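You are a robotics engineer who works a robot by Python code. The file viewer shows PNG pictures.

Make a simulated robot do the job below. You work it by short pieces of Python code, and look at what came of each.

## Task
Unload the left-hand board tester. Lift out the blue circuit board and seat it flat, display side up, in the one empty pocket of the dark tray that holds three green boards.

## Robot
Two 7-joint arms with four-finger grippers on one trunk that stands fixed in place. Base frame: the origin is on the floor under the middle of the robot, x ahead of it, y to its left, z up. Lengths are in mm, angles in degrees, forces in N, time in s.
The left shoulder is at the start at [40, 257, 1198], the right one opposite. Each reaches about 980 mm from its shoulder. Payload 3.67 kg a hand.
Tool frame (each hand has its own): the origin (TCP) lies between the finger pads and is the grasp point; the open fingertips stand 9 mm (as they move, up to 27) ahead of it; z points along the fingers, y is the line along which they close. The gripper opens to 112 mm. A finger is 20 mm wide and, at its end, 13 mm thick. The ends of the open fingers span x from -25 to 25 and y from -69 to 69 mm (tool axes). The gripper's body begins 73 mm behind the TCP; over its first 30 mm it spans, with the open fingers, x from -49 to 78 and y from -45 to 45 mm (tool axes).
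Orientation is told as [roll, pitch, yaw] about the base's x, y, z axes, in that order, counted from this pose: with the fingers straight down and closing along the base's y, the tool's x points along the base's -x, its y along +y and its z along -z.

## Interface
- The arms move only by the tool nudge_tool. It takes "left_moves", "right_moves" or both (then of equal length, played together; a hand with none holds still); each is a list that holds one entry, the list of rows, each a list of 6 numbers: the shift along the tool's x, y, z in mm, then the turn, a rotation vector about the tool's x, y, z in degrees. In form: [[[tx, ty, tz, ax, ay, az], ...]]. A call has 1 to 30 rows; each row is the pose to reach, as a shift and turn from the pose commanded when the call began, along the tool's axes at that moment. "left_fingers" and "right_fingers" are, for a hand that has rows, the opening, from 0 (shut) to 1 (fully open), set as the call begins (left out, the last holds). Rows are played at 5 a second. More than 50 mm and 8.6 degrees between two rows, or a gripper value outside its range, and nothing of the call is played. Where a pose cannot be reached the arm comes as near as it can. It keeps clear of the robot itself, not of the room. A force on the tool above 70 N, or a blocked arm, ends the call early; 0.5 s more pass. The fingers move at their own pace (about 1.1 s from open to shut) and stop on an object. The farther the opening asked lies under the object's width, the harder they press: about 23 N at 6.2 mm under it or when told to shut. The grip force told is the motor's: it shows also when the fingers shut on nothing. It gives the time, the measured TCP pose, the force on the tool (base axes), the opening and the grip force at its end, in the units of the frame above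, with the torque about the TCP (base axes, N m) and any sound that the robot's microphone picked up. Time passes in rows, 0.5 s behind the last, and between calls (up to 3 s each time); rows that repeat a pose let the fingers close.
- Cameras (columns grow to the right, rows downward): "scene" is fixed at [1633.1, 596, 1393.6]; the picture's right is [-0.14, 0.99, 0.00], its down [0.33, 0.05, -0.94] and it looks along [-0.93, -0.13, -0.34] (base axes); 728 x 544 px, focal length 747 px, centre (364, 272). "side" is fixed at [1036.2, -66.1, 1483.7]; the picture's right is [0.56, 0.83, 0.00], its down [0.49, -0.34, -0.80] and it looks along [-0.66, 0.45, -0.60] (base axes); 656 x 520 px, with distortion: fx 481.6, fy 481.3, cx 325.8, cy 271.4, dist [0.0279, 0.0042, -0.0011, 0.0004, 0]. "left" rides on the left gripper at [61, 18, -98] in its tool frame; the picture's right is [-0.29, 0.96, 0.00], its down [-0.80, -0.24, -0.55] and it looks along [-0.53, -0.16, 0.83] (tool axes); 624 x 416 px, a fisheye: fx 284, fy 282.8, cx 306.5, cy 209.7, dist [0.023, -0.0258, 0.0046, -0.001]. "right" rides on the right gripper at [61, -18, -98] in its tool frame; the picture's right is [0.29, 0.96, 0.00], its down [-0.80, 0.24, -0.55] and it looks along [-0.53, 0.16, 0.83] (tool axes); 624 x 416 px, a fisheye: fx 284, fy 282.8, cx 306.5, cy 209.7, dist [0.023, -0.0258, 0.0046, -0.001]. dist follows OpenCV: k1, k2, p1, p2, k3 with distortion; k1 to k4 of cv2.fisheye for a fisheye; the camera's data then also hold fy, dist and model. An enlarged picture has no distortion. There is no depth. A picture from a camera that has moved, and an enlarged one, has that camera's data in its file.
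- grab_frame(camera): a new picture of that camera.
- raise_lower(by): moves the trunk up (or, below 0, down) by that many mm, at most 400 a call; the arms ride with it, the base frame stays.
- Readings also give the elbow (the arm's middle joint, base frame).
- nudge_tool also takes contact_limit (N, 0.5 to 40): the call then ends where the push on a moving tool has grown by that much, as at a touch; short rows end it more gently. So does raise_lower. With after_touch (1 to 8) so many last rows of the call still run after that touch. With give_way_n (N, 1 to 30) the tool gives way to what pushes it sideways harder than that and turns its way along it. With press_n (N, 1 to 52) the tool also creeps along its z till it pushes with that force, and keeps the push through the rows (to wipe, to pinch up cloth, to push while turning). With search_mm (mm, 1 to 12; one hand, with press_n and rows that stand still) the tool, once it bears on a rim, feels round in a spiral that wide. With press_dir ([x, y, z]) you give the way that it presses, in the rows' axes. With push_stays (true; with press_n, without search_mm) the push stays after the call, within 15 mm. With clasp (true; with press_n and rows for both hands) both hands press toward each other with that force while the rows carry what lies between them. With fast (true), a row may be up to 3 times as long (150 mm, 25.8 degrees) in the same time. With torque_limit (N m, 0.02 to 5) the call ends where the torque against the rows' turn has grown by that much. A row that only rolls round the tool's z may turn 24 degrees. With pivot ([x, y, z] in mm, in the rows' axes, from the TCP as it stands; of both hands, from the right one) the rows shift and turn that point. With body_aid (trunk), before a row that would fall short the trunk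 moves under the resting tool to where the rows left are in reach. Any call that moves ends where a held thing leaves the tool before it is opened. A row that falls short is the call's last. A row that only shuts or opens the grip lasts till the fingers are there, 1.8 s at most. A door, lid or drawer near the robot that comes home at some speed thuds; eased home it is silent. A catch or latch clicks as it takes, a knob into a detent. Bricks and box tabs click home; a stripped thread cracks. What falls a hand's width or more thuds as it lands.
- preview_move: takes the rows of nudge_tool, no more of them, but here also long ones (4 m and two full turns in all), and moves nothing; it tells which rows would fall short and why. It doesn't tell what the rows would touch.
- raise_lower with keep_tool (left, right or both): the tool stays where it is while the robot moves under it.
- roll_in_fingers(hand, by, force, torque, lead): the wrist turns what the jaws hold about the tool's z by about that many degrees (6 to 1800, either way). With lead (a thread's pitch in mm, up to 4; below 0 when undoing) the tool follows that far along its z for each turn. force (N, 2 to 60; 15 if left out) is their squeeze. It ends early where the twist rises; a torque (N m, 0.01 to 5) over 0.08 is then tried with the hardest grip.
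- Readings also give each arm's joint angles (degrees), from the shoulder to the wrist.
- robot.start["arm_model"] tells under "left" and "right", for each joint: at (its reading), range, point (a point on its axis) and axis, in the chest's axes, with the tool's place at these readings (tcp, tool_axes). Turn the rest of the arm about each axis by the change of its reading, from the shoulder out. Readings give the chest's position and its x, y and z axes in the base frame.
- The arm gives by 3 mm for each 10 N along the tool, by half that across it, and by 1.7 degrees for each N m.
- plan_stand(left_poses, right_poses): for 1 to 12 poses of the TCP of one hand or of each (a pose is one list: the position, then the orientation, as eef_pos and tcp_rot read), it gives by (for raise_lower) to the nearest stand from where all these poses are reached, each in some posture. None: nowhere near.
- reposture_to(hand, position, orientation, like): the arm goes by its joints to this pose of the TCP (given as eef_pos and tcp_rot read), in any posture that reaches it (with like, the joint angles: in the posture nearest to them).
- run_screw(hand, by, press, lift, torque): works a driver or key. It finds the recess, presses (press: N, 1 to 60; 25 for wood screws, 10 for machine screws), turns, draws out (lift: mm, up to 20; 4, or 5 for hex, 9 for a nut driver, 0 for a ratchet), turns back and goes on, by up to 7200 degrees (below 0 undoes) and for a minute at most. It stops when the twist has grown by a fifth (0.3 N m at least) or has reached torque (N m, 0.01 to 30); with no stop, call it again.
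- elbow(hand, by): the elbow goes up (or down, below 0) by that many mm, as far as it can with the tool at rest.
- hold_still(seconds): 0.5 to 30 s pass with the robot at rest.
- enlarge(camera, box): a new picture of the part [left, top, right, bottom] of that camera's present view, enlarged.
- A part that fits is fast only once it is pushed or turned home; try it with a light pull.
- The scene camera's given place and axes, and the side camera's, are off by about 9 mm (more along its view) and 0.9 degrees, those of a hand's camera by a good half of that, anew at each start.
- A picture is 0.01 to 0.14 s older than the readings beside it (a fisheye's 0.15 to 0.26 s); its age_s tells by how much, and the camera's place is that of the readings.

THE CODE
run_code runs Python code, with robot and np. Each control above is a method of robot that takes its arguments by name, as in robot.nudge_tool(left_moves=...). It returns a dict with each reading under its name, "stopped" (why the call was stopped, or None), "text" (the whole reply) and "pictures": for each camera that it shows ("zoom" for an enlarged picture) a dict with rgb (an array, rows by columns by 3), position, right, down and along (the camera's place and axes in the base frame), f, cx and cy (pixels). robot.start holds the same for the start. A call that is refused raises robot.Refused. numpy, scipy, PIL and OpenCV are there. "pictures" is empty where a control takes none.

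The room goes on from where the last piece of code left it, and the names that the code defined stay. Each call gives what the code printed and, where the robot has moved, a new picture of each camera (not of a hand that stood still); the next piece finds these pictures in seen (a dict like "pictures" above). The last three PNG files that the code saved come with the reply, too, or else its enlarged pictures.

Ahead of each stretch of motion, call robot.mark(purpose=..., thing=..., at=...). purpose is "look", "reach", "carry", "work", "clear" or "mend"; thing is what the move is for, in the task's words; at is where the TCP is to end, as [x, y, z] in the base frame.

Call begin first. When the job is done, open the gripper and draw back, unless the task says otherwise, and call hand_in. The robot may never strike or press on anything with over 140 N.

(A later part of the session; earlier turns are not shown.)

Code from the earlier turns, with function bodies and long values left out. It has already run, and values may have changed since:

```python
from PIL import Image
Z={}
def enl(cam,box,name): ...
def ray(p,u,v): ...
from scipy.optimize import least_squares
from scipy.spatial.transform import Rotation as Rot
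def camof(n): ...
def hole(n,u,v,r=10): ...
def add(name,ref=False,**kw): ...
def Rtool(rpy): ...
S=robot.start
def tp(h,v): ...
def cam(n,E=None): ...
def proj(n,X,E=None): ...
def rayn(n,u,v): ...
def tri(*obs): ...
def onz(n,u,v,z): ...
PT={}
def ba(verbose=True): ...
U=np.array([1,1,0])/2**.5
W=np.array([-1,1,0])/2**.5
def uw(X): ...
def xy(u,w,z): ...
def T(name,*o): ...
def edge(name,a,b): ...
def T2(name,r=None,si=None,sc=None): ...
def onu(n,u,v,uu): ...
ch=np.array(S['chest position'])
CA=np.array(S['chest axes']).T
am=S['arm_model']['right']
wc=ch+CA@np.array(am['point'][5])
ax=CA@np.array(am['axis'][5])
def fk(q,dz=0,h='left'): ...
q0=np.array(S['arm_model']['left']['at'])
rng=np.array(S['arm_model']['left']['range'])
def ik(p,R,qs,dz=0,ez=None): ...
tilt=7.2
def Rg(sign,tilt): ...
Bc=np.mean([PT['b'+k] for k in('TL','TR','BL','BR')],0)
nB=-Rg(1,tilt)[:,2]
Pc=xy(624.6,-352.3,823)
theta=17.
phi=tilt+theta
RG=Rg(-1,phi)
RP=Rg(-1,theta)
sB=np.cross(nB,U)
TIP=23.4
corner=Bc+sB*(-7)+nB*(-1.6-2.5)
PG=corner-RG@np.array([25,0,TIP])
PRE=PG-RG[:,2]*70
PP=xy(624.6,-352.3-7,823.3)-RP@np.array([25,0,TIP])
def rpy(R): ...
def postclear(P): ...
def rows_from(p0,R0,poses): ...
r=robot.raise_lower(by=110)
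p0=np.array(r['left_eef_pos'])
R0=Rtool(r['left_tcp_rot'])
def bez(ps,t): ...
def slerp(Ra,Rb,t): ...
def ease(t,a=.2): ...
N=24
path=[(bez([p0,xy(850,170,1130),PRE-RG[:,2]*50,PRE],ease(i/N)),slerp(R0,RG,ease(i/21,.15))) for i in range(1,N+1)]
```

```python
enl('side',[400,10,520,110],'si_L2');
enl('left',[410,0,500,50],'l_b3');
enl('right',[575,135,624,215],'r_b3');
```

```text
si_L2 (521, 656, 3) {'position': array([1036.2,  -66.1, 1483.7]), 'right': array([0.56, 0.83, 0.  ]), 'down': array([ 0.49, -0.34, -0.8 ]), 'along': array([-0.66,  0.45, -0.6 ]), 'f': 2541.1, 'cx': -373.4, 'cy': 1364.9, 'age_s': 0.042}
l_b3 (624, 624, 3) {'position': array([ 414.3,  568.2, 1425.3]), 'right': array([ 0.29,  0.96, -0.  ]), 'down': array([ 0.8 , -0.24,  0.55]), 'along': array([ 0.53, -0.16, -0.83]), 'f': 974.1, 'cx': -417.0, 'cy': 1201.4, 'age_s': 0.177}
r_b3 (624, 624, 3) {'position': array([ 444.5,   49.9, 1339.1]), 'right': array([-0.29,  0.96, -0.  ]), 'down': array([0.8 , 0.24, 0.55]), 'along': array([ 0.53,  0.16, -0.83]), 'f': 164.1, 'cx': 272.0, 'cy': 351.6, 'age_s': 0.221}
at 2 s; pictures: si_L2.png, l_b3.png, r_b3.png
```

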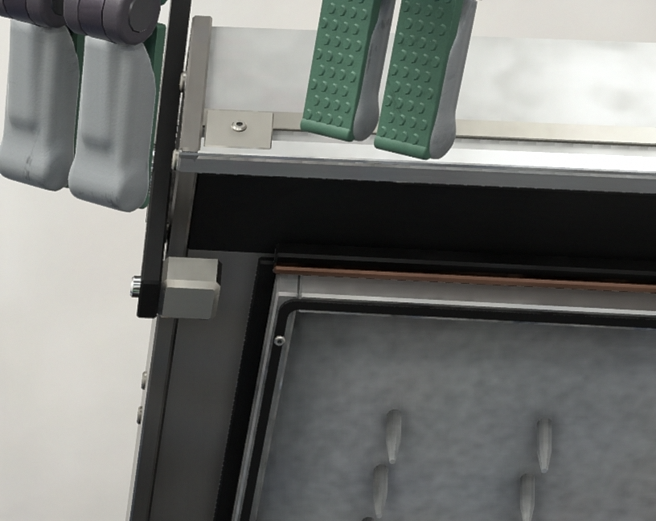

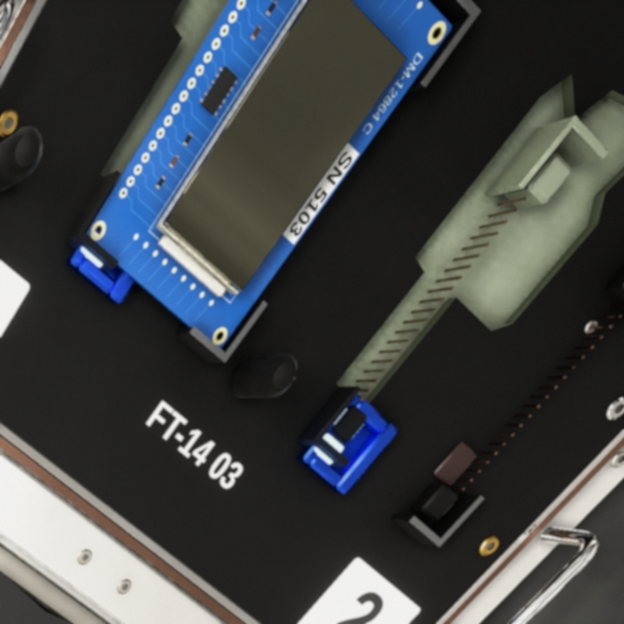

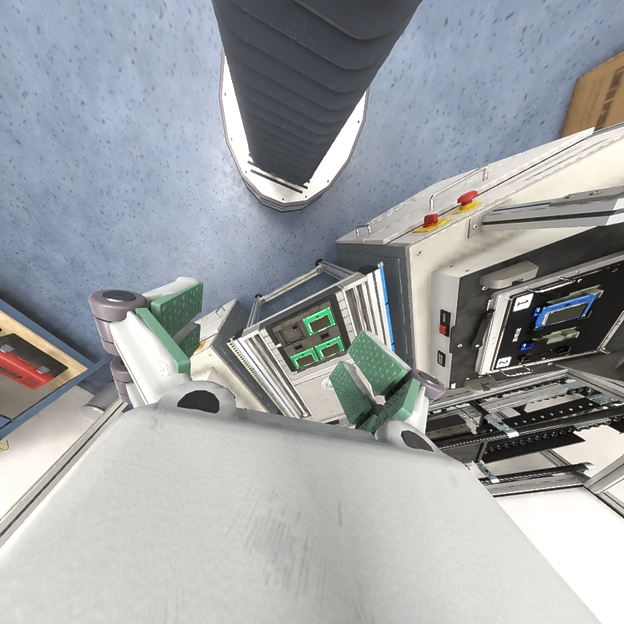

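```python
T('lid screw',('sc_L',311,192),('si_L2',239,125))
T('lid corner',('sc_L',276,203),('si_L2',181,156))
T('copper',('sc_L',328,268),('si_L2',275,269))
T('frame screw',('sc_L',330,310),('si_L2',280,341))
T('latch',('sc_L',271,269),('si_L2',215,290))
T('pin',('sc_L',410,391),('si_L2',392,463))
print('handle',onu('sc_L',398,55,725))
for k,uv in (('bTR',(436,33)),('bBL',(98,230)),('bBR',(220,335))): print(k,proj('l_b3',PT[k]),hole('l_b3',*uv,16))
```

```text
lid screw [ 737.2   335.57 1276.25] [0.1, 0.1]
lid corner [ 716.32  324.46 1267.13] [0.7, 0.7]
copper [ 759.16  332.69 1225.75] [0.8, 0.8]
frame screw [ 765.34  331.07 1198.22] [0.2, 0.2]
latch [ 735.55  300.75 1224.73] [1.2, 1.2]
pin [ 820.76  353.58 1146.61] [1.0, 1.0]
handle [ 725.    435.78 1365.48]
bTR [440.15  27.27] (np.float64(436.45859872611464), np.float64(32.4140127388535))
bBL [101.25 225.52] (np.float64(98.08119658119658), np.float64(229.85897435897436))
bBR [221.93 333.57] (np.float64(219.64705882352942), np.float64(335.44117647058823))
at 2 s; pictures: none, as the robot has not moved
```

```python
CMD=[p0,R0]
def go(path,f=None,**kw):
    global CMD,last
    a=dict(left_moves=[rows_from(*CMD,path)],**kw)
    if f is not None: a['left_fingers']=f/112.
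    r=robot.nudge_tool(**a);last=r
    p=np.array(r['left_eef_pos']);R=Rtool(r['left_tcp_rot'])
    CMD=list(path[-1]) if not r['stopped'] else [p,R]
    print('\n'.join(l for l in r['text'].split('\n') if not l.startswith('right')))
    print('stopped',r['stopped'],'uw',uw(p),'err',uw(p-path[-1][0]),uw(Rot.from_matrix(R@path[-1][1].T).as_rotvec(degrees=True)))
    P=fk(r['left_joint angles'],r['chest position'][2]-ch[2])[2];print('post clearance',postclear(P))
    return r
robot.mark(purpose='reach',thing='blue circuit board',at=[float(x) for x in PRE])
r=go(path,82)
```

```text
t: 7.0
left_eef_pos: [397.0, 812.7, 1045.2]
left_tcp_rot: [-2.4, -24.0, 135.0]
left_wrist_force: [1.0, -2.4, 4.5]
left_torque: [0.13, 0.04, -0.02]
left_grip_width: 82.0
left_gripper_force: 0.0
left_joint angles: [6.5, 85.7, -10.3, 73.2, 65.3, -94.6, 118.5]
left_elbow: [72.8, 608.0, 1282.4]
left joints allow a turn about the tool's z of: [290.0, -110.0]
the left forearm leant on something, up to 78 N
trunk travel left (down, up): [-431.0, 83.0]
chest position: [6.8, -6.3, 1310.7]
chest axes: [[1.0, 0.0022, -0.0057], [-0.0022, 1.0, 0.0042], [0.0057, -0.0042, 1.0]]
hardest press of base, trunk or arm so far: 77 N
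stops so far: 1
stopped in row 23 (left hand): the arm was blocked (forearm on something outside); the commanded pose is now the measured one
stopped stopped in row 23 (left hand): the arm was blocked (forearm on something outside); the commanded pose is now the measured one uw [ 855.39  293.94 1045.2 ] err [  3.39 -13.15  34.84] [-0.2  -2.19 -0.98]
post clearance 100
at 7 s; hardest press of base, trunk or arm so far: 77 N; pictures: scene, right, left, side
```

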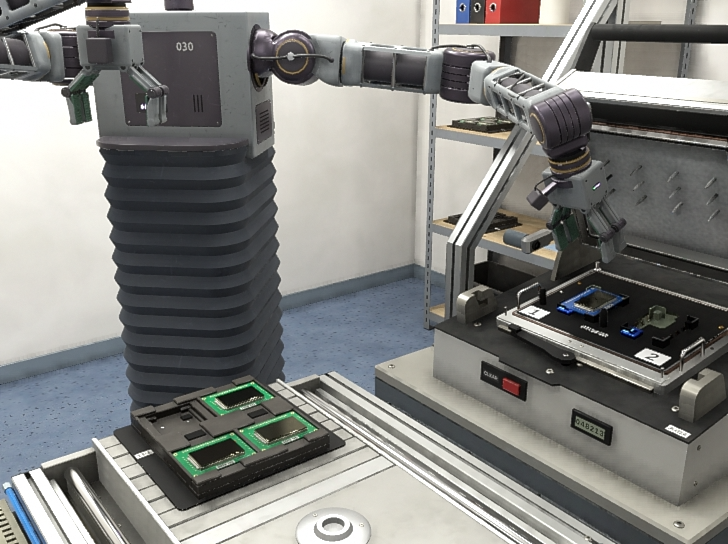

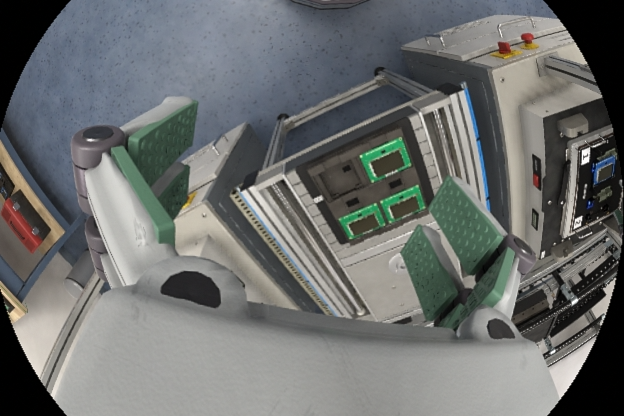

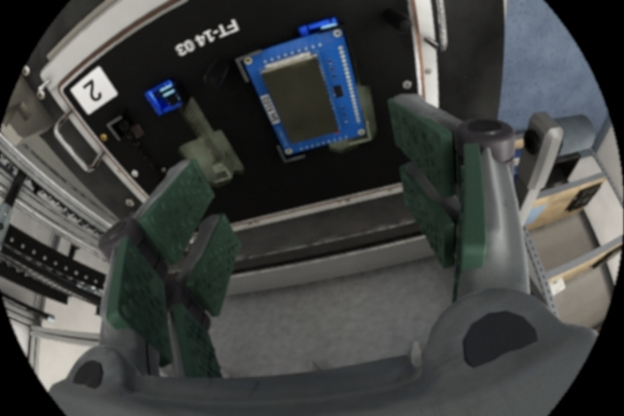

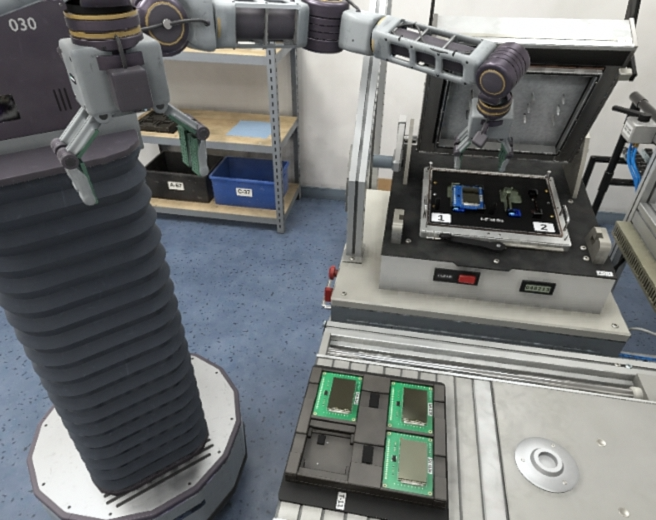

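```python
enl('side',[400,10,520,110],'si_L3');
enl('scene',[520,10,728,230],'sc_L3');
q=np.array(last['left_joint angles']);dz=last['chest position'][2]-ch[2]
p,R,P,A=fk(q,dz);print(uw(p))
for x in P: print(uw(x))
latch=xy(720,300,1225);cor=xy(716,324,1267)
def segd(x,a,b):
    t=np.clip((x-a)@(b-a)/((b-a)@(b-a)),0,1);return np.linalg.norm(a+t*(b-a)-x)
print(segd(latch,P[4],P[5]),segd(cor,P[4],P[5]))
```

```text
si_L3 (521, 656, 3) {'position': array([1036.2,  -66.1, 1483.7]), 'right': array([0.56, 0.83, 0.  ]), 'down': array([ 0.49, -0.34, -0.8 ]), 'along': array([-0.66,  0.45, -0.6 ]), 'f': 2541.1, 'cx': -373.4, 'cy': 1364.9, 'age_s': 0.05}
sc_L3 (544, 728, 3) {'position': array([1633.1,  596. , 1393.6]), 'right': array([-0.14,  0.99,  0.  ]), 'down': array([ 0.33,  0.05, -0.94]), 'along': array([-0.93, -0.13, -0.34]), 'f': 1847.9, 'cx': -172.1, 'cy': 647.9, 'age_s': 0.041}
[ 854.86  299.92 1044.95]
[ 156.45   99.83 1311.64]
[ 209.74  153.17 1311.67]
[ 284.69  226.95 1303.72]
[ 482.06  375.91 1283.29]
[ 609.05  342.64 1270.78]
[ 846.04  211.68 1247.82]
[ 848.22  233.61 1197.43]
39.233600802177705 35.75176132398769
at 7 s; hardest press of base, trunk or arm so far: 77 N; pictures: si_L3.png, sc_L3.png
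```

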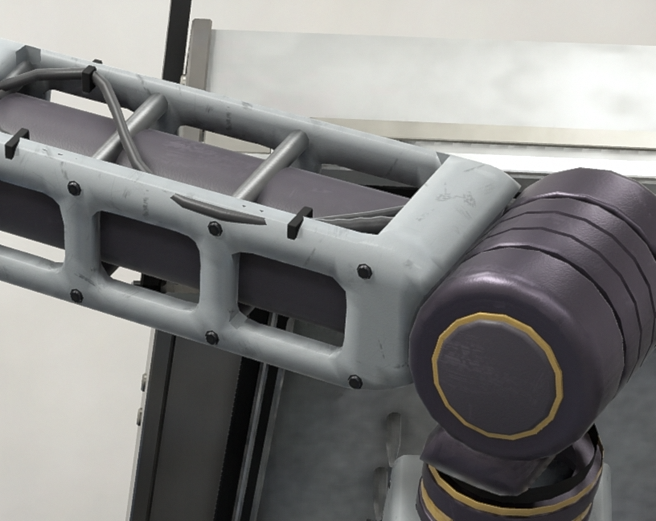

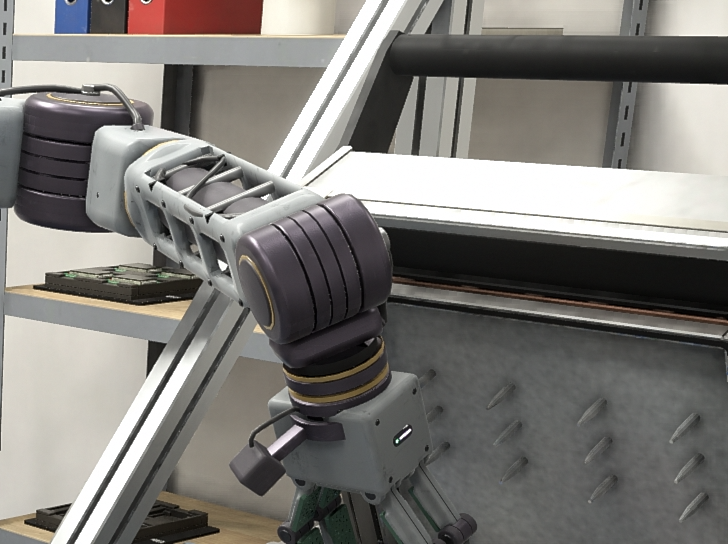

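```python
def boxd(X,u0,u1,o,d,l0,l1,t0,t1):
    d=np.array(d,float);d/=np.linalg.norm(d);n=np.array([-d[1],d[0]]);n*=np.sign(n[0])
    a=(X[:,1:]-o)@d;b=(X[:,1:]-o)@n
    f=lambda x,lo,hi:np.maximum(np.maximum(lo-x,x-hi),0)
    return np.sqrt(f(X[:,0],u0,u1)**2+f(a,l0,l1)**2+f(b,t0,t1)**2)
OB={'lid':(703,1120,[324,1267],[.43,-.9],0,400,0,90),'latch':(698,738,[324,1267],[.43,-.9],22,48,-42,0),
    'pins':(755,1075,[324,1267],[.43,-.9],38,330,-30,0),'slant':(564,608,[247,977],[.62,.785],0,800,0,45),'post':(564,608,[247,977],[0,-1],0,300,0,45),
    'crank':(625,690,[345,974],[0,1],-20,40,0,120)}
MU=np.array([U,W,[0,0,1]])
def clear(P):
    X=[];Rr=[]
    for a,b,r in((P[2],P[3],42),(P[3],P[3],56),(P[3],P[4],45),(P[4],P[5],42),(P[5],P[5],50)):
        for t in np.linspace(0,1,25): X.append(a+(b-a)*t);Rr.append(r)
    X=np.array(X)@MU.T;Rr=np.array(Rr)
    d={k:float((boxd(X,*v)-Rr).min()) for k,v in OB.items()};k=min(d,key=d.get);return round(d[k]),k
print('now',clear(P))
def swiv(P):
    a=P[5]-P[1];a/=np.linalg.norm(a);up=np.array([0,0,1.]);up=up-a*(a@up);up/=np.linalg.norm(up);out=np.cross(up,a)
    e=P[3]-P[1];return np.degrees(np.arctan2(e@up,e@out))
def iks(p,R,qs,dz,sw):
    def r(q):
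        a,b,P,_=fk(q,dz)
        return np.concatenate([a-p,Rot.from_matrix(b@R.T).as_rotvec()*300,(q-qs)*.003,[((swiv(P)-sw+180)%360-180)*.2]])
    s=least_squares(r,np.clip(qs,rng[:,0]+.1,rng[:,1]-.1),bounds=(rng[:,0],rng[:,1]));return s.x,np.linalg.norm(s.fun[:6])
print('swivel now',swiv(P))
pc,Rc=CMD
for nm,p in (('G',PG),('pre',PRE),('here',pc),('back50',pc-W*50)):
    for sws in ((0,-20,-40,-60,-80,-100),(30,60,90)):
        qq=q.copy()
        for sw in sws:
            qq,e=iks(p,RG,qq,110,sw);PP_=fk(qq,110)[2];print(nm,sw,round(swiv(PP_)),qq.round(),round(e,1),uw(PP_[3]).round(),clear(PP_))
```

```text
now (-13, 'lid')
swivel now 0.21748833599829148
G 0 0 [  6.  79. -14.  65.  61. -88. 116.] 0.0 [ 480.  368. 1235.] (-20, 'latch')
G -20 -20 [  3.  67.   5.  65.  43. -96. 109.] 0.0 [ 468.  355. 1177.] (-5, 'slant')
G -40 -40 [   8.   56.   17.   65.   25. -102.  101.] 0.0 [ 460.  324. 1126.] (-10, 'slant')
G -60 -60 [  15.   46.   28.   65.    5. -104.   91.] 0.0 [ 457.  277. 1088.] (1, 'slant')
G -80 -80 [  23.   36.   39.   65.  -15. -103.   81.] 0.0 [ 460.  220. 1068.] (26, 'slant')
G -100 -100 [ 33.  28.  51.  65. -34. -99.  71.] 0.0 [ 469.  160. 1068.] (42, 'pins')
G 30 27 [ 117.   83. -147.   65.   84.  -75.  120.] 0.1 [ 502.  352. 1312.] (-42, 'latch')
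G 60 27 [ 117.   83. -147.   65.   84.  -75.  120.] 0.6 [ 502.  351. 1312.] (-42, 'latch')
G 90 28 [ 117.   83. -147.   65.   84.  -75.  120.] 1.2 [ 503.  350. 1312.] (-42, 'latch')
pre 0 0 [ 13.  83. -19.  70.  64. -94. 118.] 0.0 [ 485.  370. 1264.] (-37, 'latch')
pre -20 -20 [   7.   71.    4.   70.   46. -103.  112.] 0.0 [ 477.  357. 1201.] (-24, 'latch')
pre -40 -40 [  11.   59.   15.   70.   27. -109.  103.] 0.0 [ 472.  324. 1144.] (5, 'latch')
pre -60 -60 [  19.   48.   26.   70.    6. -113.   92.] 0.0 [ 471.  273. 1103.] (24, 'slant')
pre -80 -80 [  27.   37.   36.   70.  -15. -112.   80.] 0.0 [ 473.  212. 1081.] (47, 'pins')
pre -100 -100 [  36.   28.   47.   70.  -36. -107.   70.] 0.0 [ 480.  147. 1081.] (47, 'pins')
pre 30 16 [ 129.   85. -147.   70.   78.  -86.  121.] 0.3 [ 494.  363. 1316.] (-14, 'latch')
pre 60 16 [ 129.   85. -147.   70.   78.  -86.  121.] 0.8 [ 494.  362. 1317.] (-14, 'latch')
pre 90 17 [ 129.   85. -147.   70.   78.  -86.  121.] 1.4 [ 495.  361. 1317.] (-14, 'latch')
here 0 0 [ 32.  85. -35.  71.  66. -97. 118.] 0.0 [ 490.  366. 1280.] (-10, 'latch')
here -20 -20 [  12.   73.   -0.   71.   48. -106.  112.] 0.0 [ 485.  354. 1216.] (-29, 'latch')
here -40 -40 [  16.   61.   13.   71.   28. -113.  103.] 0.0 [ 482.  320. 1159.] (-2, 'latch')
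here -60 -51 [  19.   55.   18.   71.   16. -115.   97.] 0.5 [ 482.  294. 1133.] (16, 'latch')
here -80 -52 [  20.   54.   19.   71.   15. -115.   96.] 1.5 [ 482.  291. 1131.] (18, 'latch')
here -100 -54 [  20.   53.   20.   70.   12. -115.   95.] 3.0 [ 482.  285. 1126.] (21, 'latch')
here 30 13 [ 133.   85. -147.   71.   77.  -90.  120.] 0.3 [ 495.  361. 1323.] (-3, 'lid')
here 60 13 [ 133.   84. -147.   70.   77.  -90.  120.] 0.9 [ 496.  360. 1323.] (-3, 'lid')
here 90 14 [ 133.   84. -147.   70.   77.  -90.  120.] 1.4 [ 496.  359. 1324.] (-2, 'lid')
back50 0 0 [ 58.  82. -61.  71.  67. -99. 123.] 0.0 [ 505.  345. 1280.] (5, 'latch')
back50 -20 -20 [  25.   72.  -13.   71.   49. -108.  117.] 0.0 [ 499.  333. 1215.] (-1, 'latch')
back50 -40 -40 [  22.   60.    5.   71.   28. -115.  107.] 0.0 [ 493.  300. 1158.] (28, 'latch')
back50 -60 -41 [  23.   59.    5.   71.   27. -115.  107.] 0.6 [ 493.  298. 1155.] (30, 'latch')
back50 -80 -42 [  23.   59.    6.   71.   27. -115.  107.] 1.2 [ 493.  297. 1154.] (31, 'latch')
back50 -100 -42 [  23.   58.    6.   71.   26. -115.  106.] 1.8 [ 493.  296. 1153.] (31, 'latch')
back50 30 19 [ 129.   78. -147.   71.   83.  -89.  125.] 0.2 [ 511.  334. 1342.] (31, 'lid')
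back50 60 19 [ 129.   78. -147.   71.   83.  -89.  125.] 0.6 [ 511.  334. 1343.] (31, 'lid')
back50 90 19 [ 129.   78. -147.   71.   83.  -89.  125.] 1.1 [ 512.  333. 1343.] (32, 'lid')
at 7 s; hardest press of base, trunk or arm so far: 77 N; pictures: none, as the robot has not moved
```

```python
def ikmin(p,R,q,dz):
    q=q.copy()
    for it in range(30):
        a,b,P,A=fk(q,dz)
        e=np.concatenate([(p-a)/1000,Rot.from_matrix(R@b.T).as_rotvec()*.3])
        if np.linalg.norm(e)<1e-5: break
        J=np.vstack([np.cross(A,a-P).T/1000,A.T*.3])
        q=np.clip(q+np.degrees(J.T@np.linalg.solve(J@J.T+1e-4*np.eye(6),e)),rng[:,0],rng[:,1])
    return q
qq=q0.copy()
for p,R in path[:21]: qq=ikmin(p,R,qq,110)
print('min-norm',qq,swiv(fk(qq,110)[2]),'real',q)
for dz_ in (110,150,185):
  for nm,p in (('G',PG),('pre',PG-RG[:,2]*45),('out',xy(852,200,990))):
    qq=q.copy();s=''
    for sw in (0,-20,-40,-60,-75,-90,-105):
        qq,e=iks(p,RG,qq,dz_,sw);P_=fk(qq,dz_)[2];c=clear(P_);s+=f' | {round(swiv(P_))}: {c[0]}{c[1][:2]} j6={qq[5]:.0f}'
    print(dz_,nm,s)
```

```text
min-norm [  9.84  80.74 -10.99  70.56  60.22 -97.22 116.89] -4.816545612180051 real [  6.5  85.7 -10.3  73.2  65.3 -94.6 118.5]
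110 G  | 0: -20la j6=-88 | -20: -5sl j6=-96 | -40: -10sl j6=-102 | -60: 1sl j6=-104 | -75: 19sl j6=-104 | -90: 42pi j6=-102 | -105: 42pi j6=-98
110 pre  | 0: -40la j6=-92 | -20: -18la j6=-101 | -40: 4sl j6=-107 | -60: 16sl j6=-110 | -75: 35sl j6=-109 | -90: 42pi j6=-107 | -105: 42pi j6=-103
110 out  | 0: 15la j6=-96 | -20: 37la j6=-105 | -40: 46sl j6=-111 | -60: 60sl j6=-115 | -75: 82sl j6=-114 | -90: 112sl j6=-112 | -105: 149sl j6=-107
150 G  | 0: -29la j6=-85 | -20: -1la j6=-92 | -40: 7sl j6=-97 | -60: 18sl j6=-100 | -75: 35sl j6=-99 | -90: 42pi j6=-97 | -105: 42pi j6=-94
150 pre  | 0: -41la j6=-89 | -20: -23la j6=-97 | -40: 6la j6=-103 | -60: 33sl j6=-105 | -75: 42pi j6=-105 | -90: 42pi j6=-103 | -105: 42pi j6=-99
150 out  | 0: 20la j6=-93 | -20: 36la j6=-101 | -40: 65sl j6=-107 | -60: 79sl j6=-110 | -75: 100sl j6=-110 | -90: 128sl j6=-108 | -105: 156pi j6=-103
185 G  | 0: -34la j6=-82 | -20: -9la j6=-89 | -40: 17la j6=-93 | -60: 34sl j6=-95 | -75: 42pi j6=-95 | -90: 42pi j6=-93 | -105: 42pi j6=-90
185 pre  | 0: -38la j6=-86 | -20: -24la j6=-94 | -40: 2la j6=-99 | -60: 30la j6=-101 | -75: 42pi j6=-101 | -90: 42pi j6=-99 | -105: 42pi j6=-95
185 out  | 0: 27la j6=-90 | -20: 37la j6=-98 | -40: 68la j6=-104 | -60: 96sl j6=-106 | -75: 115sl j6=-106 | -90: 142sl j6=-104 | -105: 156pi j6=-100
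at 7 s; hardest press of base, trunk or arm so far: 77 N; pictures: none, as the robot has not moved
```

```python
OUT=xy(852,170,978)
N=9
back=[(bez([pc,pc-W*70+[0,0,8],xy(852,175,1030),OUT],ease(i/N,.25)),slerp(Rc,RG,ease(i/N))) for i in range(1,N+1)]
def sim(path,q,dz=110):
    for p,R in path:
        q=ikmin(p,R,q,dz);P_=fk(q,dz)[2];print(uw(p).round(),q.round(),round(swiv(P_)),round(P_[3,2]),clear(P_))
    return q
qq=sim(back,q)
for sw in (-20,-40,-60,-75,-90):
    qq,e=iks(OUT,RG,qq,110,sw);P_=fk(qq,110)[2];print(round(swiv(P_)),qq.round(),round(P_[3,2]),clear(P_))
PRE=PG-RG[:,2]*35
inn=[(bez([OUT,xy(852,240,1000),PRE-RG[:,2]*25,PRE],ease(i/8,.25)),RG) for i in range(1,9)]
sim(inn+[(PG,RG)],qq);
```

```text
[ 855.  287. 1046.] [ 11.  82. -11.  74.  60. -98. 118.] -5 1262 (-16, 'latch')
[ 855.  267. 1047.] [  17.   78.  -12.   74.   56. -102.  118.] -11 1243 (-15, 'latch')
[ 855.  241. 1045.] [  23.   74.  -15.   73.   52. -105.  119.] -16 1225 (-2, 'latch')
[ 854.  218. 1039.] [  27.   71.  -17.   73.   49. -107.  120.] -20 1212 (13, 'latch')
[ 853.  199. 1029.] [  30.   68.  -19.   72.   47. -108.  120.] -22 1201 (28, 'latch')
[ 853.  184. 1015.] [  31.   66.  -20.   71.   45. -108.  121.] -23 1192 (42, 'latch')
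[852. 174. 997.] [  32.   64.  -21.   70.   44. -107.  122.] -24 1183 (51, 'slant')
[852. 171. 983.] [  32.   63.  -22.   69.   43. -107.  122.] -24 1178 (52, 'slant')
[852. 170. 978.] [  32.   62.  -22.   68.   43. -106.  122.] -24 1176 (52, 'slant')
-20 [  34.   65.  -27.   68.   47. -105.  123.] 1188 (53, 'latch')
-40 [  28.   53.   -6.   68.   27. -111.  115.] 1134 (53, 'slant')
-60 [  28.   41.   10.   68.    6. -114.  104.] 1094 (71, 'slant')
-75 [  31.   33.   20.   68.  -10. -114.   95.] 1076 (93, 'slant')
-90 [  36.   25.   30.   68.  -26. -111.   87.] 1070 (123, 'slant')
[852. 179. 981.] [  35.   25.   31.   69.  -26. -111.   86.] -90 1070 (119, 'slant')
[852. 205. 987.] [  34.   27.   32.   70.  -25. -112.   84.] -89 1070 (107, 'slant')
[852. 238. 993.] [  32.   29.   35.   70.  -24. -111.   82.] -88 1071 (93, 'slant')
[852. 268. 995.] [  31.   31.   37.   70.  -23. -111.   80.] -87 1072 (79, 'slant')
[852. 293. 993.] [  30.   33.   39.   70.  -22. -109.   78.] -87 1073 (64, 'pins')
[852. 312. 988.] [  28.   34.   40.   69.  -21. -108.   77.] -86 1073 (47, 'pins')
[852. 320. 981.] [  28.   34.   41.   68.  -21. -107.   77.] -86 1072 (42, 'pins')
[852. 321. 978.] [  28.   34.   41.   68.  -21. -107.   77.] -86 1071 (41, 'pins')
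[852. 336. 947.] [  26.   34.   43.   65.  -20. -103.   78.] -86 1066 (36, 'slant')
at 7 s; hardest press of base, trunk or arm so far: 77 N; pictures: none, as the robot has not moved
```

```python
N=12
back=[(bez([pc,pc-W*55+[0,0,55],xy(852,160,1110),OUT],ease(i/N,.25)),slerp(Rc,RG,ease(i/N))) for i in range(1,N+1)]
qq=sim([(pc,Rc)]+back,q)
print(robot.preview_move(left_moves=[rows_from(*CMD,back)])['text'])
```

```text
[ 855.  294. 1045.] [  9.  84. -11.  73.  63. -97. 118.] -3 1271 (-15, 'latch')
[ 855.  291. 1048.] [ 10.  83. -11.  74.  62. -98. 118.] -4 1268 (-14, 'latch')
[ 855.  281. 1057.] [  14.   82.  -11.   74.   59. -101.  118.] -7 1260 (-11, 'latch')
[ 855.  265. 1068.] [  20.   79.  -13.   74.   56. -105.  118.] -12 1248 (-5, 'latch')
[ 855.  245. 1078.] [  25.   76.  -14.   74.   52. -108.  118.] -17 1237 (2, 'latch')
[ 854.  226. 1083.] [  30.   73.  -16.   74.   49. -111.  118.] -21 1228 (10, 'latch')
[ 854.  208. 1082.] [  33.   71.  -18.   74.   47. -113.  118.] -23 1219 (19, 'latch')
[ 853.  192. 1073.] [  35.   68.  -19.   73.   46. -113.  119.] -25 1211 (27, 'latch')
[ 853.  180. 1057.] [  35.   67.  -20.   72.   45. -113.  120.] -25 1203 (36, 'latch')
[ 852.  172. 1033.] [  34.   65.  -21.   71.   44. -111.  121.] -25 1193 (45, 'latch')
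[ 852.  169. 1005.] [  33.   63.  -21.   70.   44. -109.  122.] -25 1184 (53, 'slant')
[852. 170. 985.] [  32.   63.  -22.   69.   43. -107.  122.] -24 1178 (52, 'slant')
[852. 170. 978.] [  32.   62.  -22.   68.   43. -106.  122.] -24 1176 (52, 'slant')
every row is in reach
at 7 s; hardest press of base, trunk or arm so far: 77 N; pictures: scene, side
```

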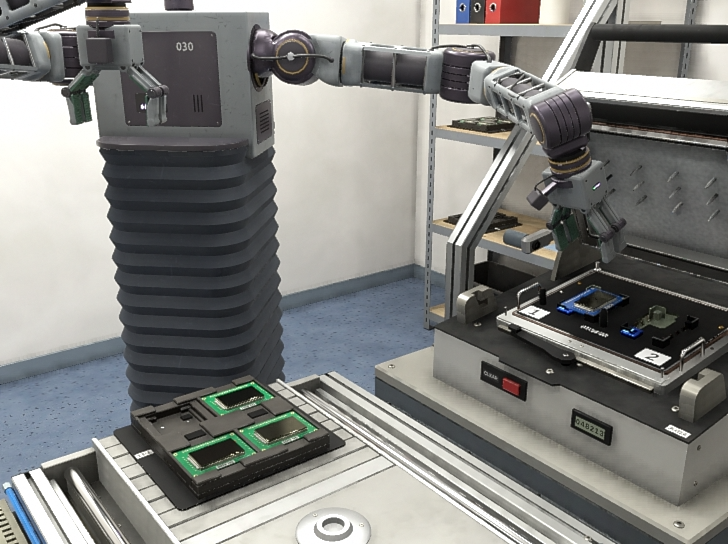

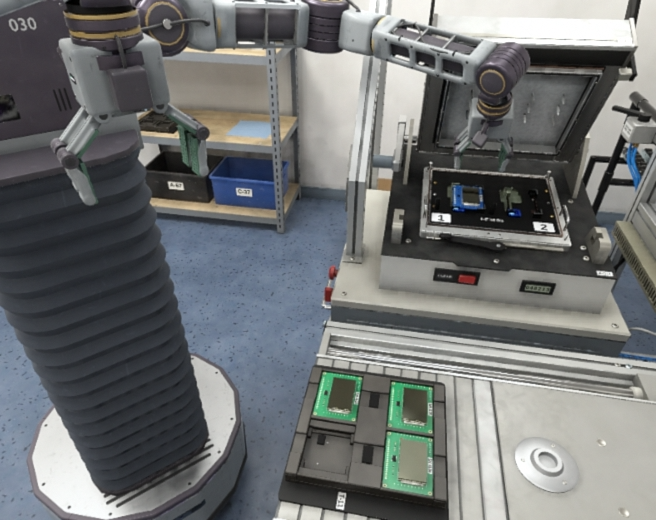

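```python
robot.mark(purpose='mend',thing='forearm off the tester lid',at=[float(x) for x in OUT])
r=go(back)
def state():
    q=np.array(last['left_joint angles']);P_=fk(q,last['chest position'][2]-ch[2])[2];print('swivel',swiv(P_),clear(P_));return q
q=state()
enl('side',[400,10,520,110],'si_L4');
```

```text
t: 10.5
left_eef_pos: [481.8, 725.0, 977.5]
left_tcp_rot: [0.1, -24.0, 135.1]
left_wrist_force: [-0.2, 0.0, 0.4]
left_torque: [-0.01, 0.01, 0.01]
left_grip_width: 82.0
left_gripper_force: 0.0
left_joint angles: [29.6, 63.0, -19.9, 69.9, 43.8, -106.3, 122.4]
left_elbow: [151.6, 566.4, 1180.4]
left joints allow a turn about the tool's z of: [300.0, -90.0]
the left forearm leant on something, up to 40 N
trunk travel left (down, up): [-431.0, 83.0]
chest position: [5.9, 3.8, 1309.3]
chest axes: [[1.0, 0.0, -0.0045], [0.0, 1.0, -0.0026], [0.0045, 0.0026, 1.0]]
hardest press of base, trunk or arm so far: 77 N
stops so far: 1
stopped None uw [853.34 171.97 977.5 ] err [ 1.34  1.97 -0.5 ] [-0.2   0.09  0.14]
post clearance 102
swivel -24.009559998236426 (50, 'slant')
si_L4 (521, 656, 3) {'position': array([1036.2,  -66.1, 1483.7]), 'right': array([0.56, 0.83, 0.  ]), 'down': array([ 0.49, -0.34, -0.8 ]), 'along': array([-0.66,  0.45, -0.6 ]), 'f': 2541.1, 'cx': -373.4, 'cy': 1364.9, 'age_s': 0.017}
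at 11 s; hardest press of base, trunk or arm so far: 77 N; pictures: scene, right, left, side, si_L4.png
```

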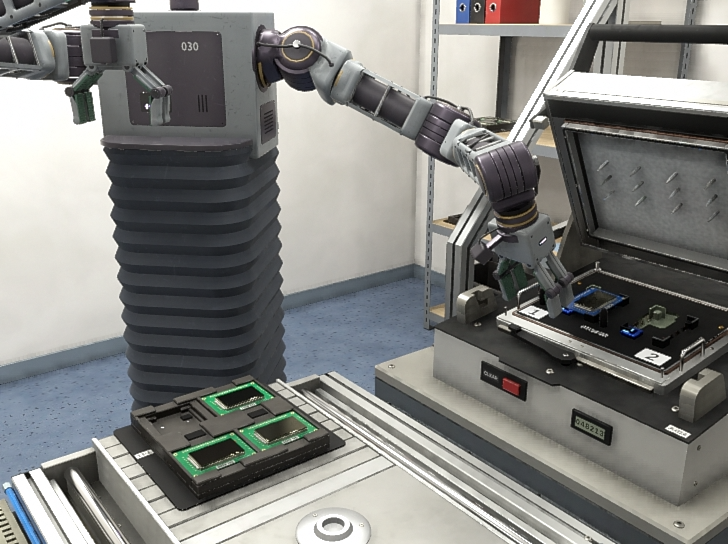

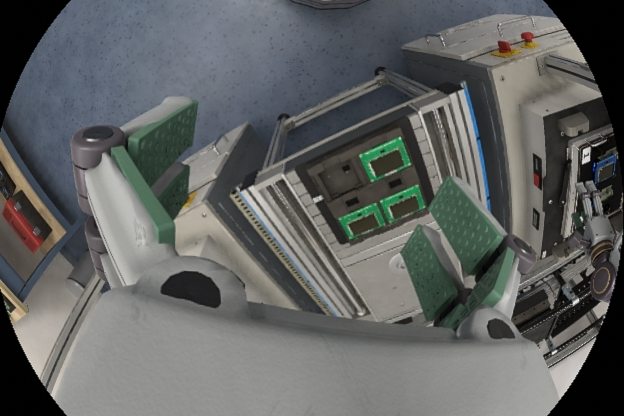

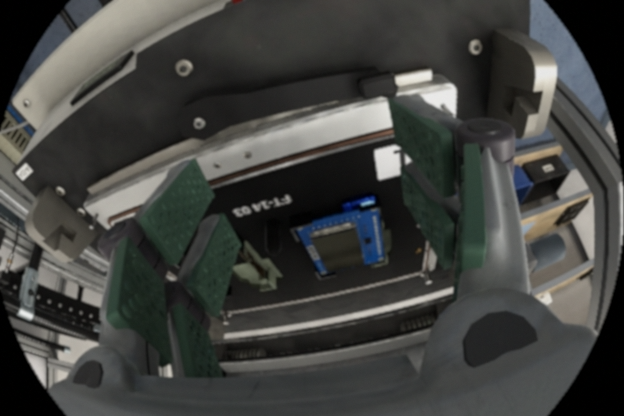

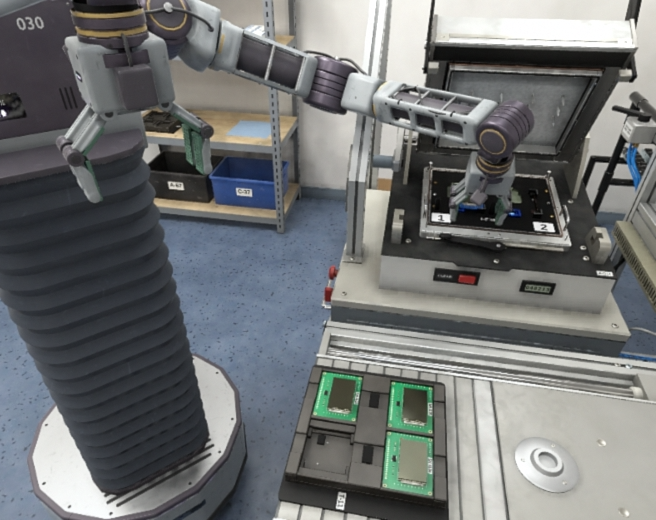

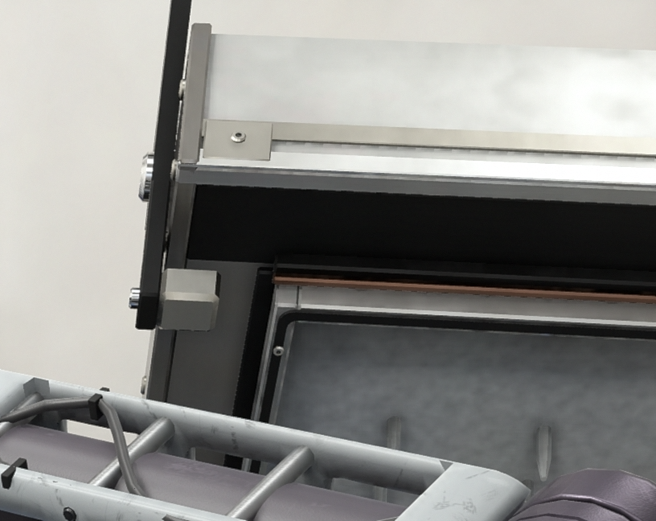

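```python
for k in ('lid','latch','pins'):
    v=list(OB[k]);v[2]=[316,1263];v[3]=[.445,-.895];OB[k]=tuple(v)
robot.mark(purpose='mend',thing='elbow clear of the tester lid',at=[float(x) for x in OUT])
last=robot.elbow(hand='left',by=-115)
print('\n'.join(l for l in last['text'].split('\n') if not l.startswith('right')))
q=state()
enl('side',[400,10,520,110],'si_L4');
```

```text
t: 12.9
left_eef_pos: [481.6, 725.2, 977.2]
left_tcp_rot: [0.2, -23.9, 135.0]
left_wrist_force: [0.7, -0.3, 0.2]
left_torque: [-0.04, 0.02, -0.02]
left_grip_width: 82.0
left_gripper_force: 0.1
left_joint angles: [30.0, 33.0, 21.0, 69.9, -9.2, -114.5, 95.2]
left_elbow: [208.9, 457.9, 1073.5]
trunk travel left (down, up): [-431.0, 83.0]
chest position: [6.6, 3.5, 1308.4]
chest axes: [[1.0, 0.0, -0.0047], [0.0, 1.0, -0.0024], [0.0047, 0.0024, 1.0]]
hardest press of base, trunk or arm so far: 77 N
stops so far: 1
swivel -74.58060528291122 (89, 'slant')
si_L4 (521, 656, 3) {'position': array([1036.2,  -66.1, 1483.7]), 'right': array([0.56, 0.83, 0.  ]), 'down': array([ 0.49, -0.34, -0.8 ]), 'along': array([-0.66,  0.45, -0.6 ]), 'f': 2541.1, 'cx': -373.4, 'cy': 1364.9, 'age_s': 0.034}
at 13 s; hardest press of base, trunk or arm so far: 77 N; pictures: scene, side, si_L4.png
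```

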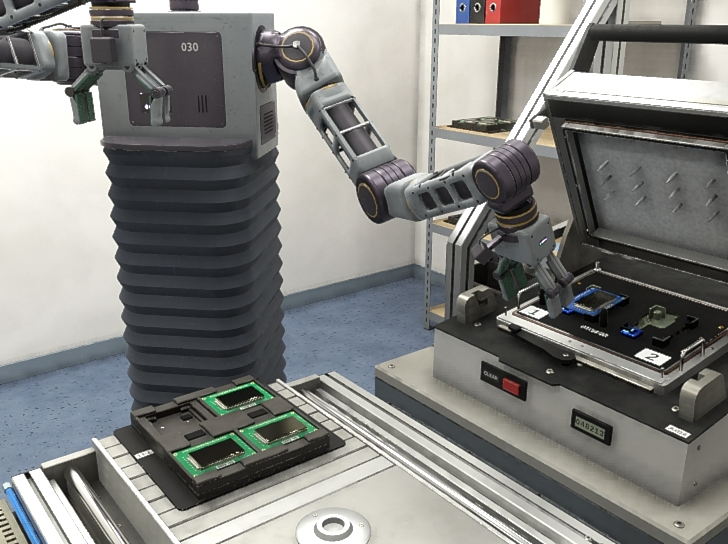

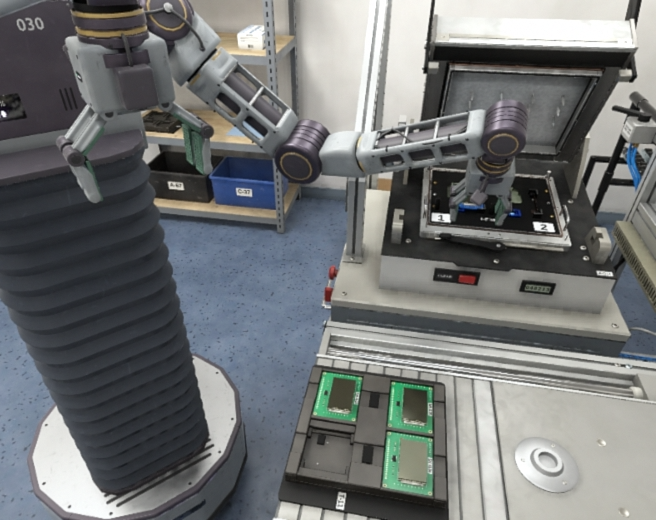

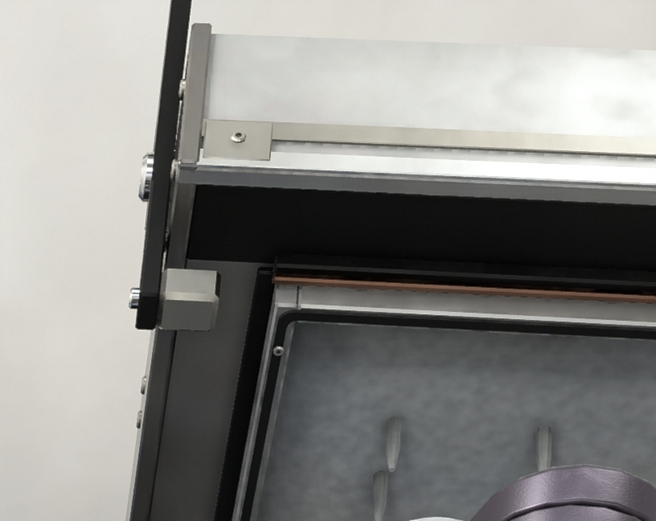

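```python
PRE=PG-RG[:,2]*50
qT,e=iks(PRE,RG,q,110,-95);print(qT,e)
for t in np.linspace(0,1,9):
    p,R,P_,_=fk(q+(qT-q)*t,110);print(uw(p).round(),uw(p+R@[25,-55,22]).round(),round(swiv(P_)),clear(P_))
sim([(PG,RG),(PG+nB*15,RG)],qT);
```

```text
[  32.77   30.11   45.09   68.98  -30.24 -106.32   72.49] 6.600315369338508e-05
[847. 174. 980.] [902. 160. 950.] -75 (88, 'slant')
[852. 190. 985.] [908. 176. 955.] -77 (88, 'slant')
[856. 207. 989.] [912. 193. 960.] -80 (87, 'slant')
[858. 225. 992.] [914. 211. 963.] -82 (86, 'slant')
[860. 243. 994.] [915. 229. 965.] -85 (84, 'slant')
[860. 261. 995.] [915. 247. 966.] -87 (83, 'slant')
[858. 279. 995.] [914. 265. 966.] -90 (68, 'pins')
[856. 297. 994.] [911. 283. 964.] -92 (51, 'pins')
[852. 315. 992.] [907. 302. 962.] -95 (34, 'pins')
[852. 336. 947.] [  30.   30.   48.   65.  -29. -101.   74.] -95 1066 (34, 'pins')
[852. 334. 961.] [  31.   30.   47.   66.  -29. -102.   73.] -95 1069 (30, 'pins')
at 13 s; hardest press of base, trunk or arm so far: 77 N; pictures: none, as the robot has not moved
```

```python
robot.mark(purpose='reach',thing='blue circuit board',at=[float(x) for x in PRE])
last=robot.reposture_to(hand='left',position=[float(x) for x in PRE],orientation=[float(x) for x in rpy(RG)],like=[float(x) for x in qT])
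print('\n'.join(l for l in last['text'].split('\n') if not l.startswith('right')))
CMD=[PRE,RG] if not last['stopped'] else [np.array(last['left_eef_pos']),Rtool(last['left_tcp_rot'])]
q=state();print(uw(np.array(last['left_eef_pos'])-PRE))
POSE={}
def pose(): return np.array(last['left_eef_pos']),Rtool(last['left_tcp_rot'])
POSE['pre']=pose()
enl('left',[225,40,415,220],'l_pre');
enl('scene',[530,220,660,330],'sc_pre');
enl('side',[425,140,525,225],'si_pre');
```

```text
t: 14.6
left_eef_pos: [377.9, 825.8, 992.5]
left_tcp_rot: [0.2, -23.8, 134.7]
left_wrist_force: [0.5, 0.5, -0.3]
left_torque: [-0.02, 0.04, 0.0]
left_grip_width: 82.0
left_gripper_force: 0.1
left_joint angles: [32.2, 29.4, 46.1, 70.8, -30.5, -106.8, 71.3]
left_elbow: [216.7, 452.0, 1072.6]
trunk travel left (down, up): [-431.0, 83.0]
chest position: [6.1, 3.3, 1310.8]
chest axes: [[1.0, -0.0001, -0.0044], [0.0001, 1.0, -0.0025], [0.0044, 0.0025, 1.0]]
hardest press of base, trunk or arm so far: 77 N
stops so far: 1
swivel -95.59400895680966 (30, 'pins')
[-0.85  1.42  0.39]
l_pre (624, 624, 3) {'position': array([ 431. ,  746.1, 1057.2]), 'right': array([-0.87, -0.49,  0.12]), 'down': array([-0.18,  0.53,  0.83]), 'along': array([-0.47,  0.7 , -0.55]), 'f': 784.9, 'cx': 263.4, 'cy': 580.0, 'age_s': 0.159}
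sc_pre (544, 728, 3) {'position': array([1633.1,  596. , 1393.6]), 'right': array([-0.14,  0.99,  0.  ]), 'down': array([ 0.33,  0.05, -0.94]), 'along': array([-0.93, -0.13, -0.34]), 'f': 3695.8, 'cx': -778.4, 'cy': 257.2, 'age_s': 0.048}
si_pre (521, 656, 3) {'position': array([1036.2,  -66.1, 1483.7]), 'right': array([0.56, 0.83, 0.  ]), 'down': array([ 0.49, -0.34, -0.8 ]), 'along': array([-0.66,  0.45, -0.6 ]), 'f': 2955.9, 'cx': -583.1, 'cy': 803.5, 'age_s': 0.023}
at 15 s; hardest press of base, trunk or arm so far: 77 N; pictures: scene, left, side, l_pre.png, sc_pre.png, si_pre.png
```

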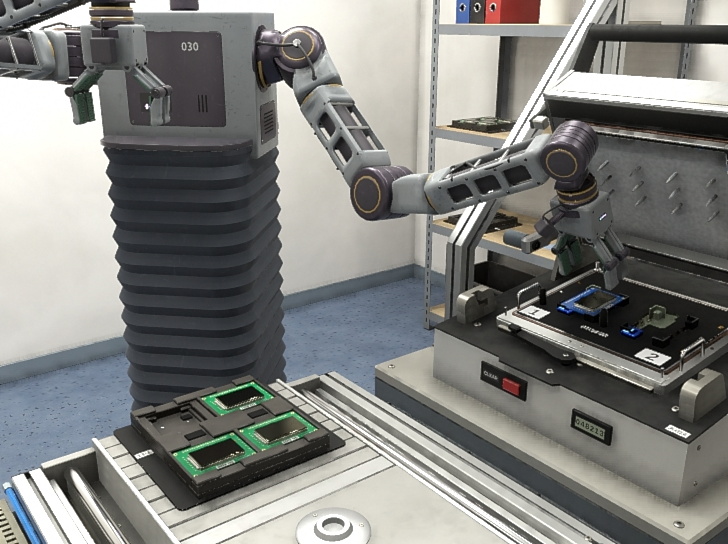

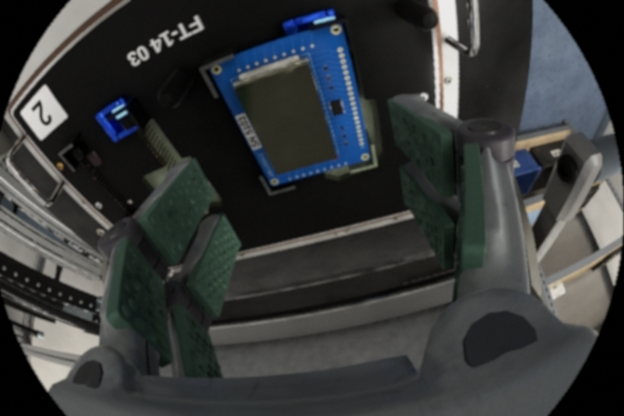

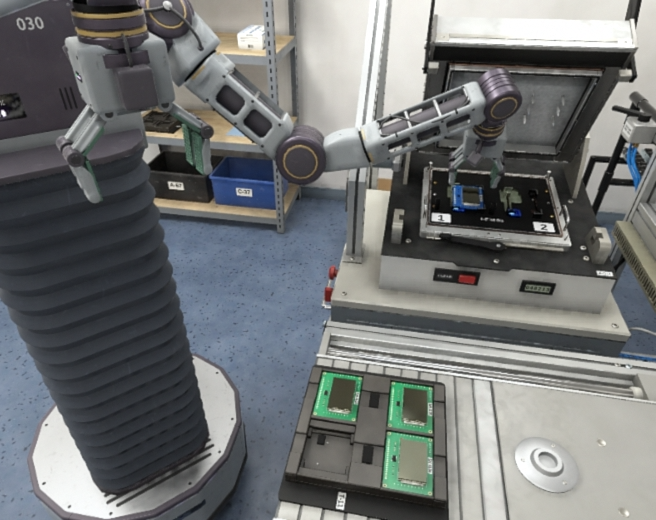

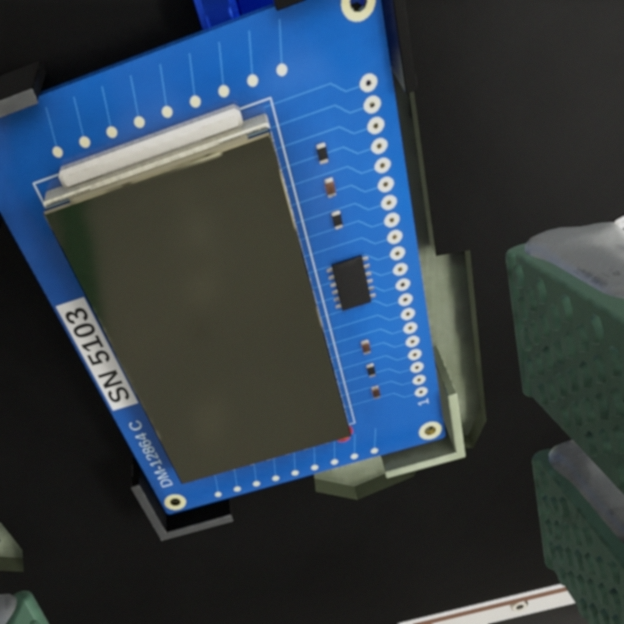

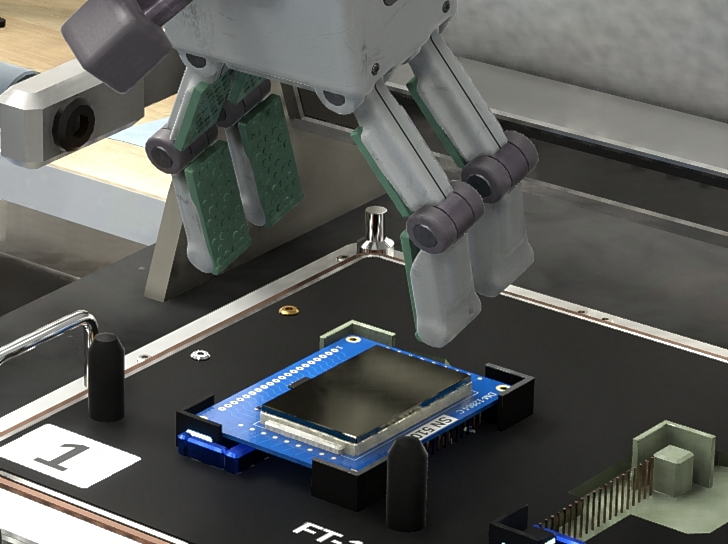

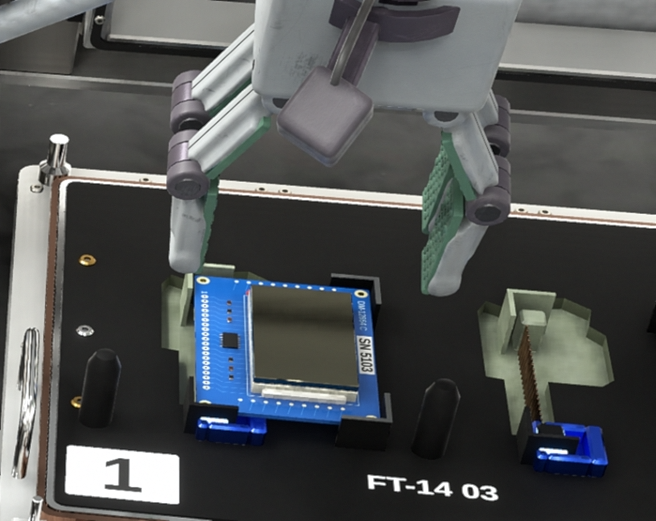

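```python
enl('left',[175,15,415,255],'l_pre2');
def save2(n,s=2):
    im=Z[n]['rgb'];Image.fromarray(im).resize((im.shape[1]*s,im.shape[0]*s),Image.LANCZOS).save(n+'.png')
save2('l_pre2');save2('sc_pre');save2('si_pre')
for k in ('bTL','bTR','bBL','bBR'): print(k,proj('l_pre2',PT[k])*2,proj('l_pre',PT[k]))
p,R=pose()
for y in (42,-42):
    for x in (25,5,-5,-25):
        X=p+R@[x,y,20.7];print(x,y,[(proj(n,X)*2).round() for n in('l_pre2','sc_pre','si_pre')])
```

```text
l_pre2 (624, 624, 3) {'position': array([ 431. ,  746.1, 1057.2]), 'right': array([-0.87, -0.49,  0.12]), 'down': array([-0.18,  0.53,  0.83]), 'along': array([-0.47,  0.7 , -0.55]), 'f': 573.6, 'cx': 346.8, 'cy': 519.9, 'age_s': 0.159}
bTL [910.46 806.21] [411.96 420.36]
bTR [534.41 914.27] [154.67 494.3 ]
bBL [785.55 162.5 ] [326.5  -20.05]
bBR [225.57 372.51] [-56.64 123.63]
25 42 [array([1046.,  547.]), array([432., 539.]), array([391., 538.])]
5 42 [array([1074.,  759.]), array([502., 476.]), array([395., 459.])]
-5 42 [array([1085.,  851.]), array([536., 445.]), array([398., 419.])]
-25 42 [array([1106., 1011.]), array([605., 383.]), array([402., 342.])]
25 -42 [array([193., 815.]), array([834., 670.]), array([838., 578.])]
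5 -42 [array([290., 981.]), array([905., 603.]), array([838., 498.])]
-5 -42 [array([ 332., 1055.]), array([940., 570.]), array([839., 458.])]
-25 -42 [array([ 408., 1184.]), array([1010.,  504.]), array([840., 380.])]
at 15 s; hardest press of base, trunk or arm so far: 77 N; pictures: l_pre2.png, sc_pre.png, si_pre.png
```

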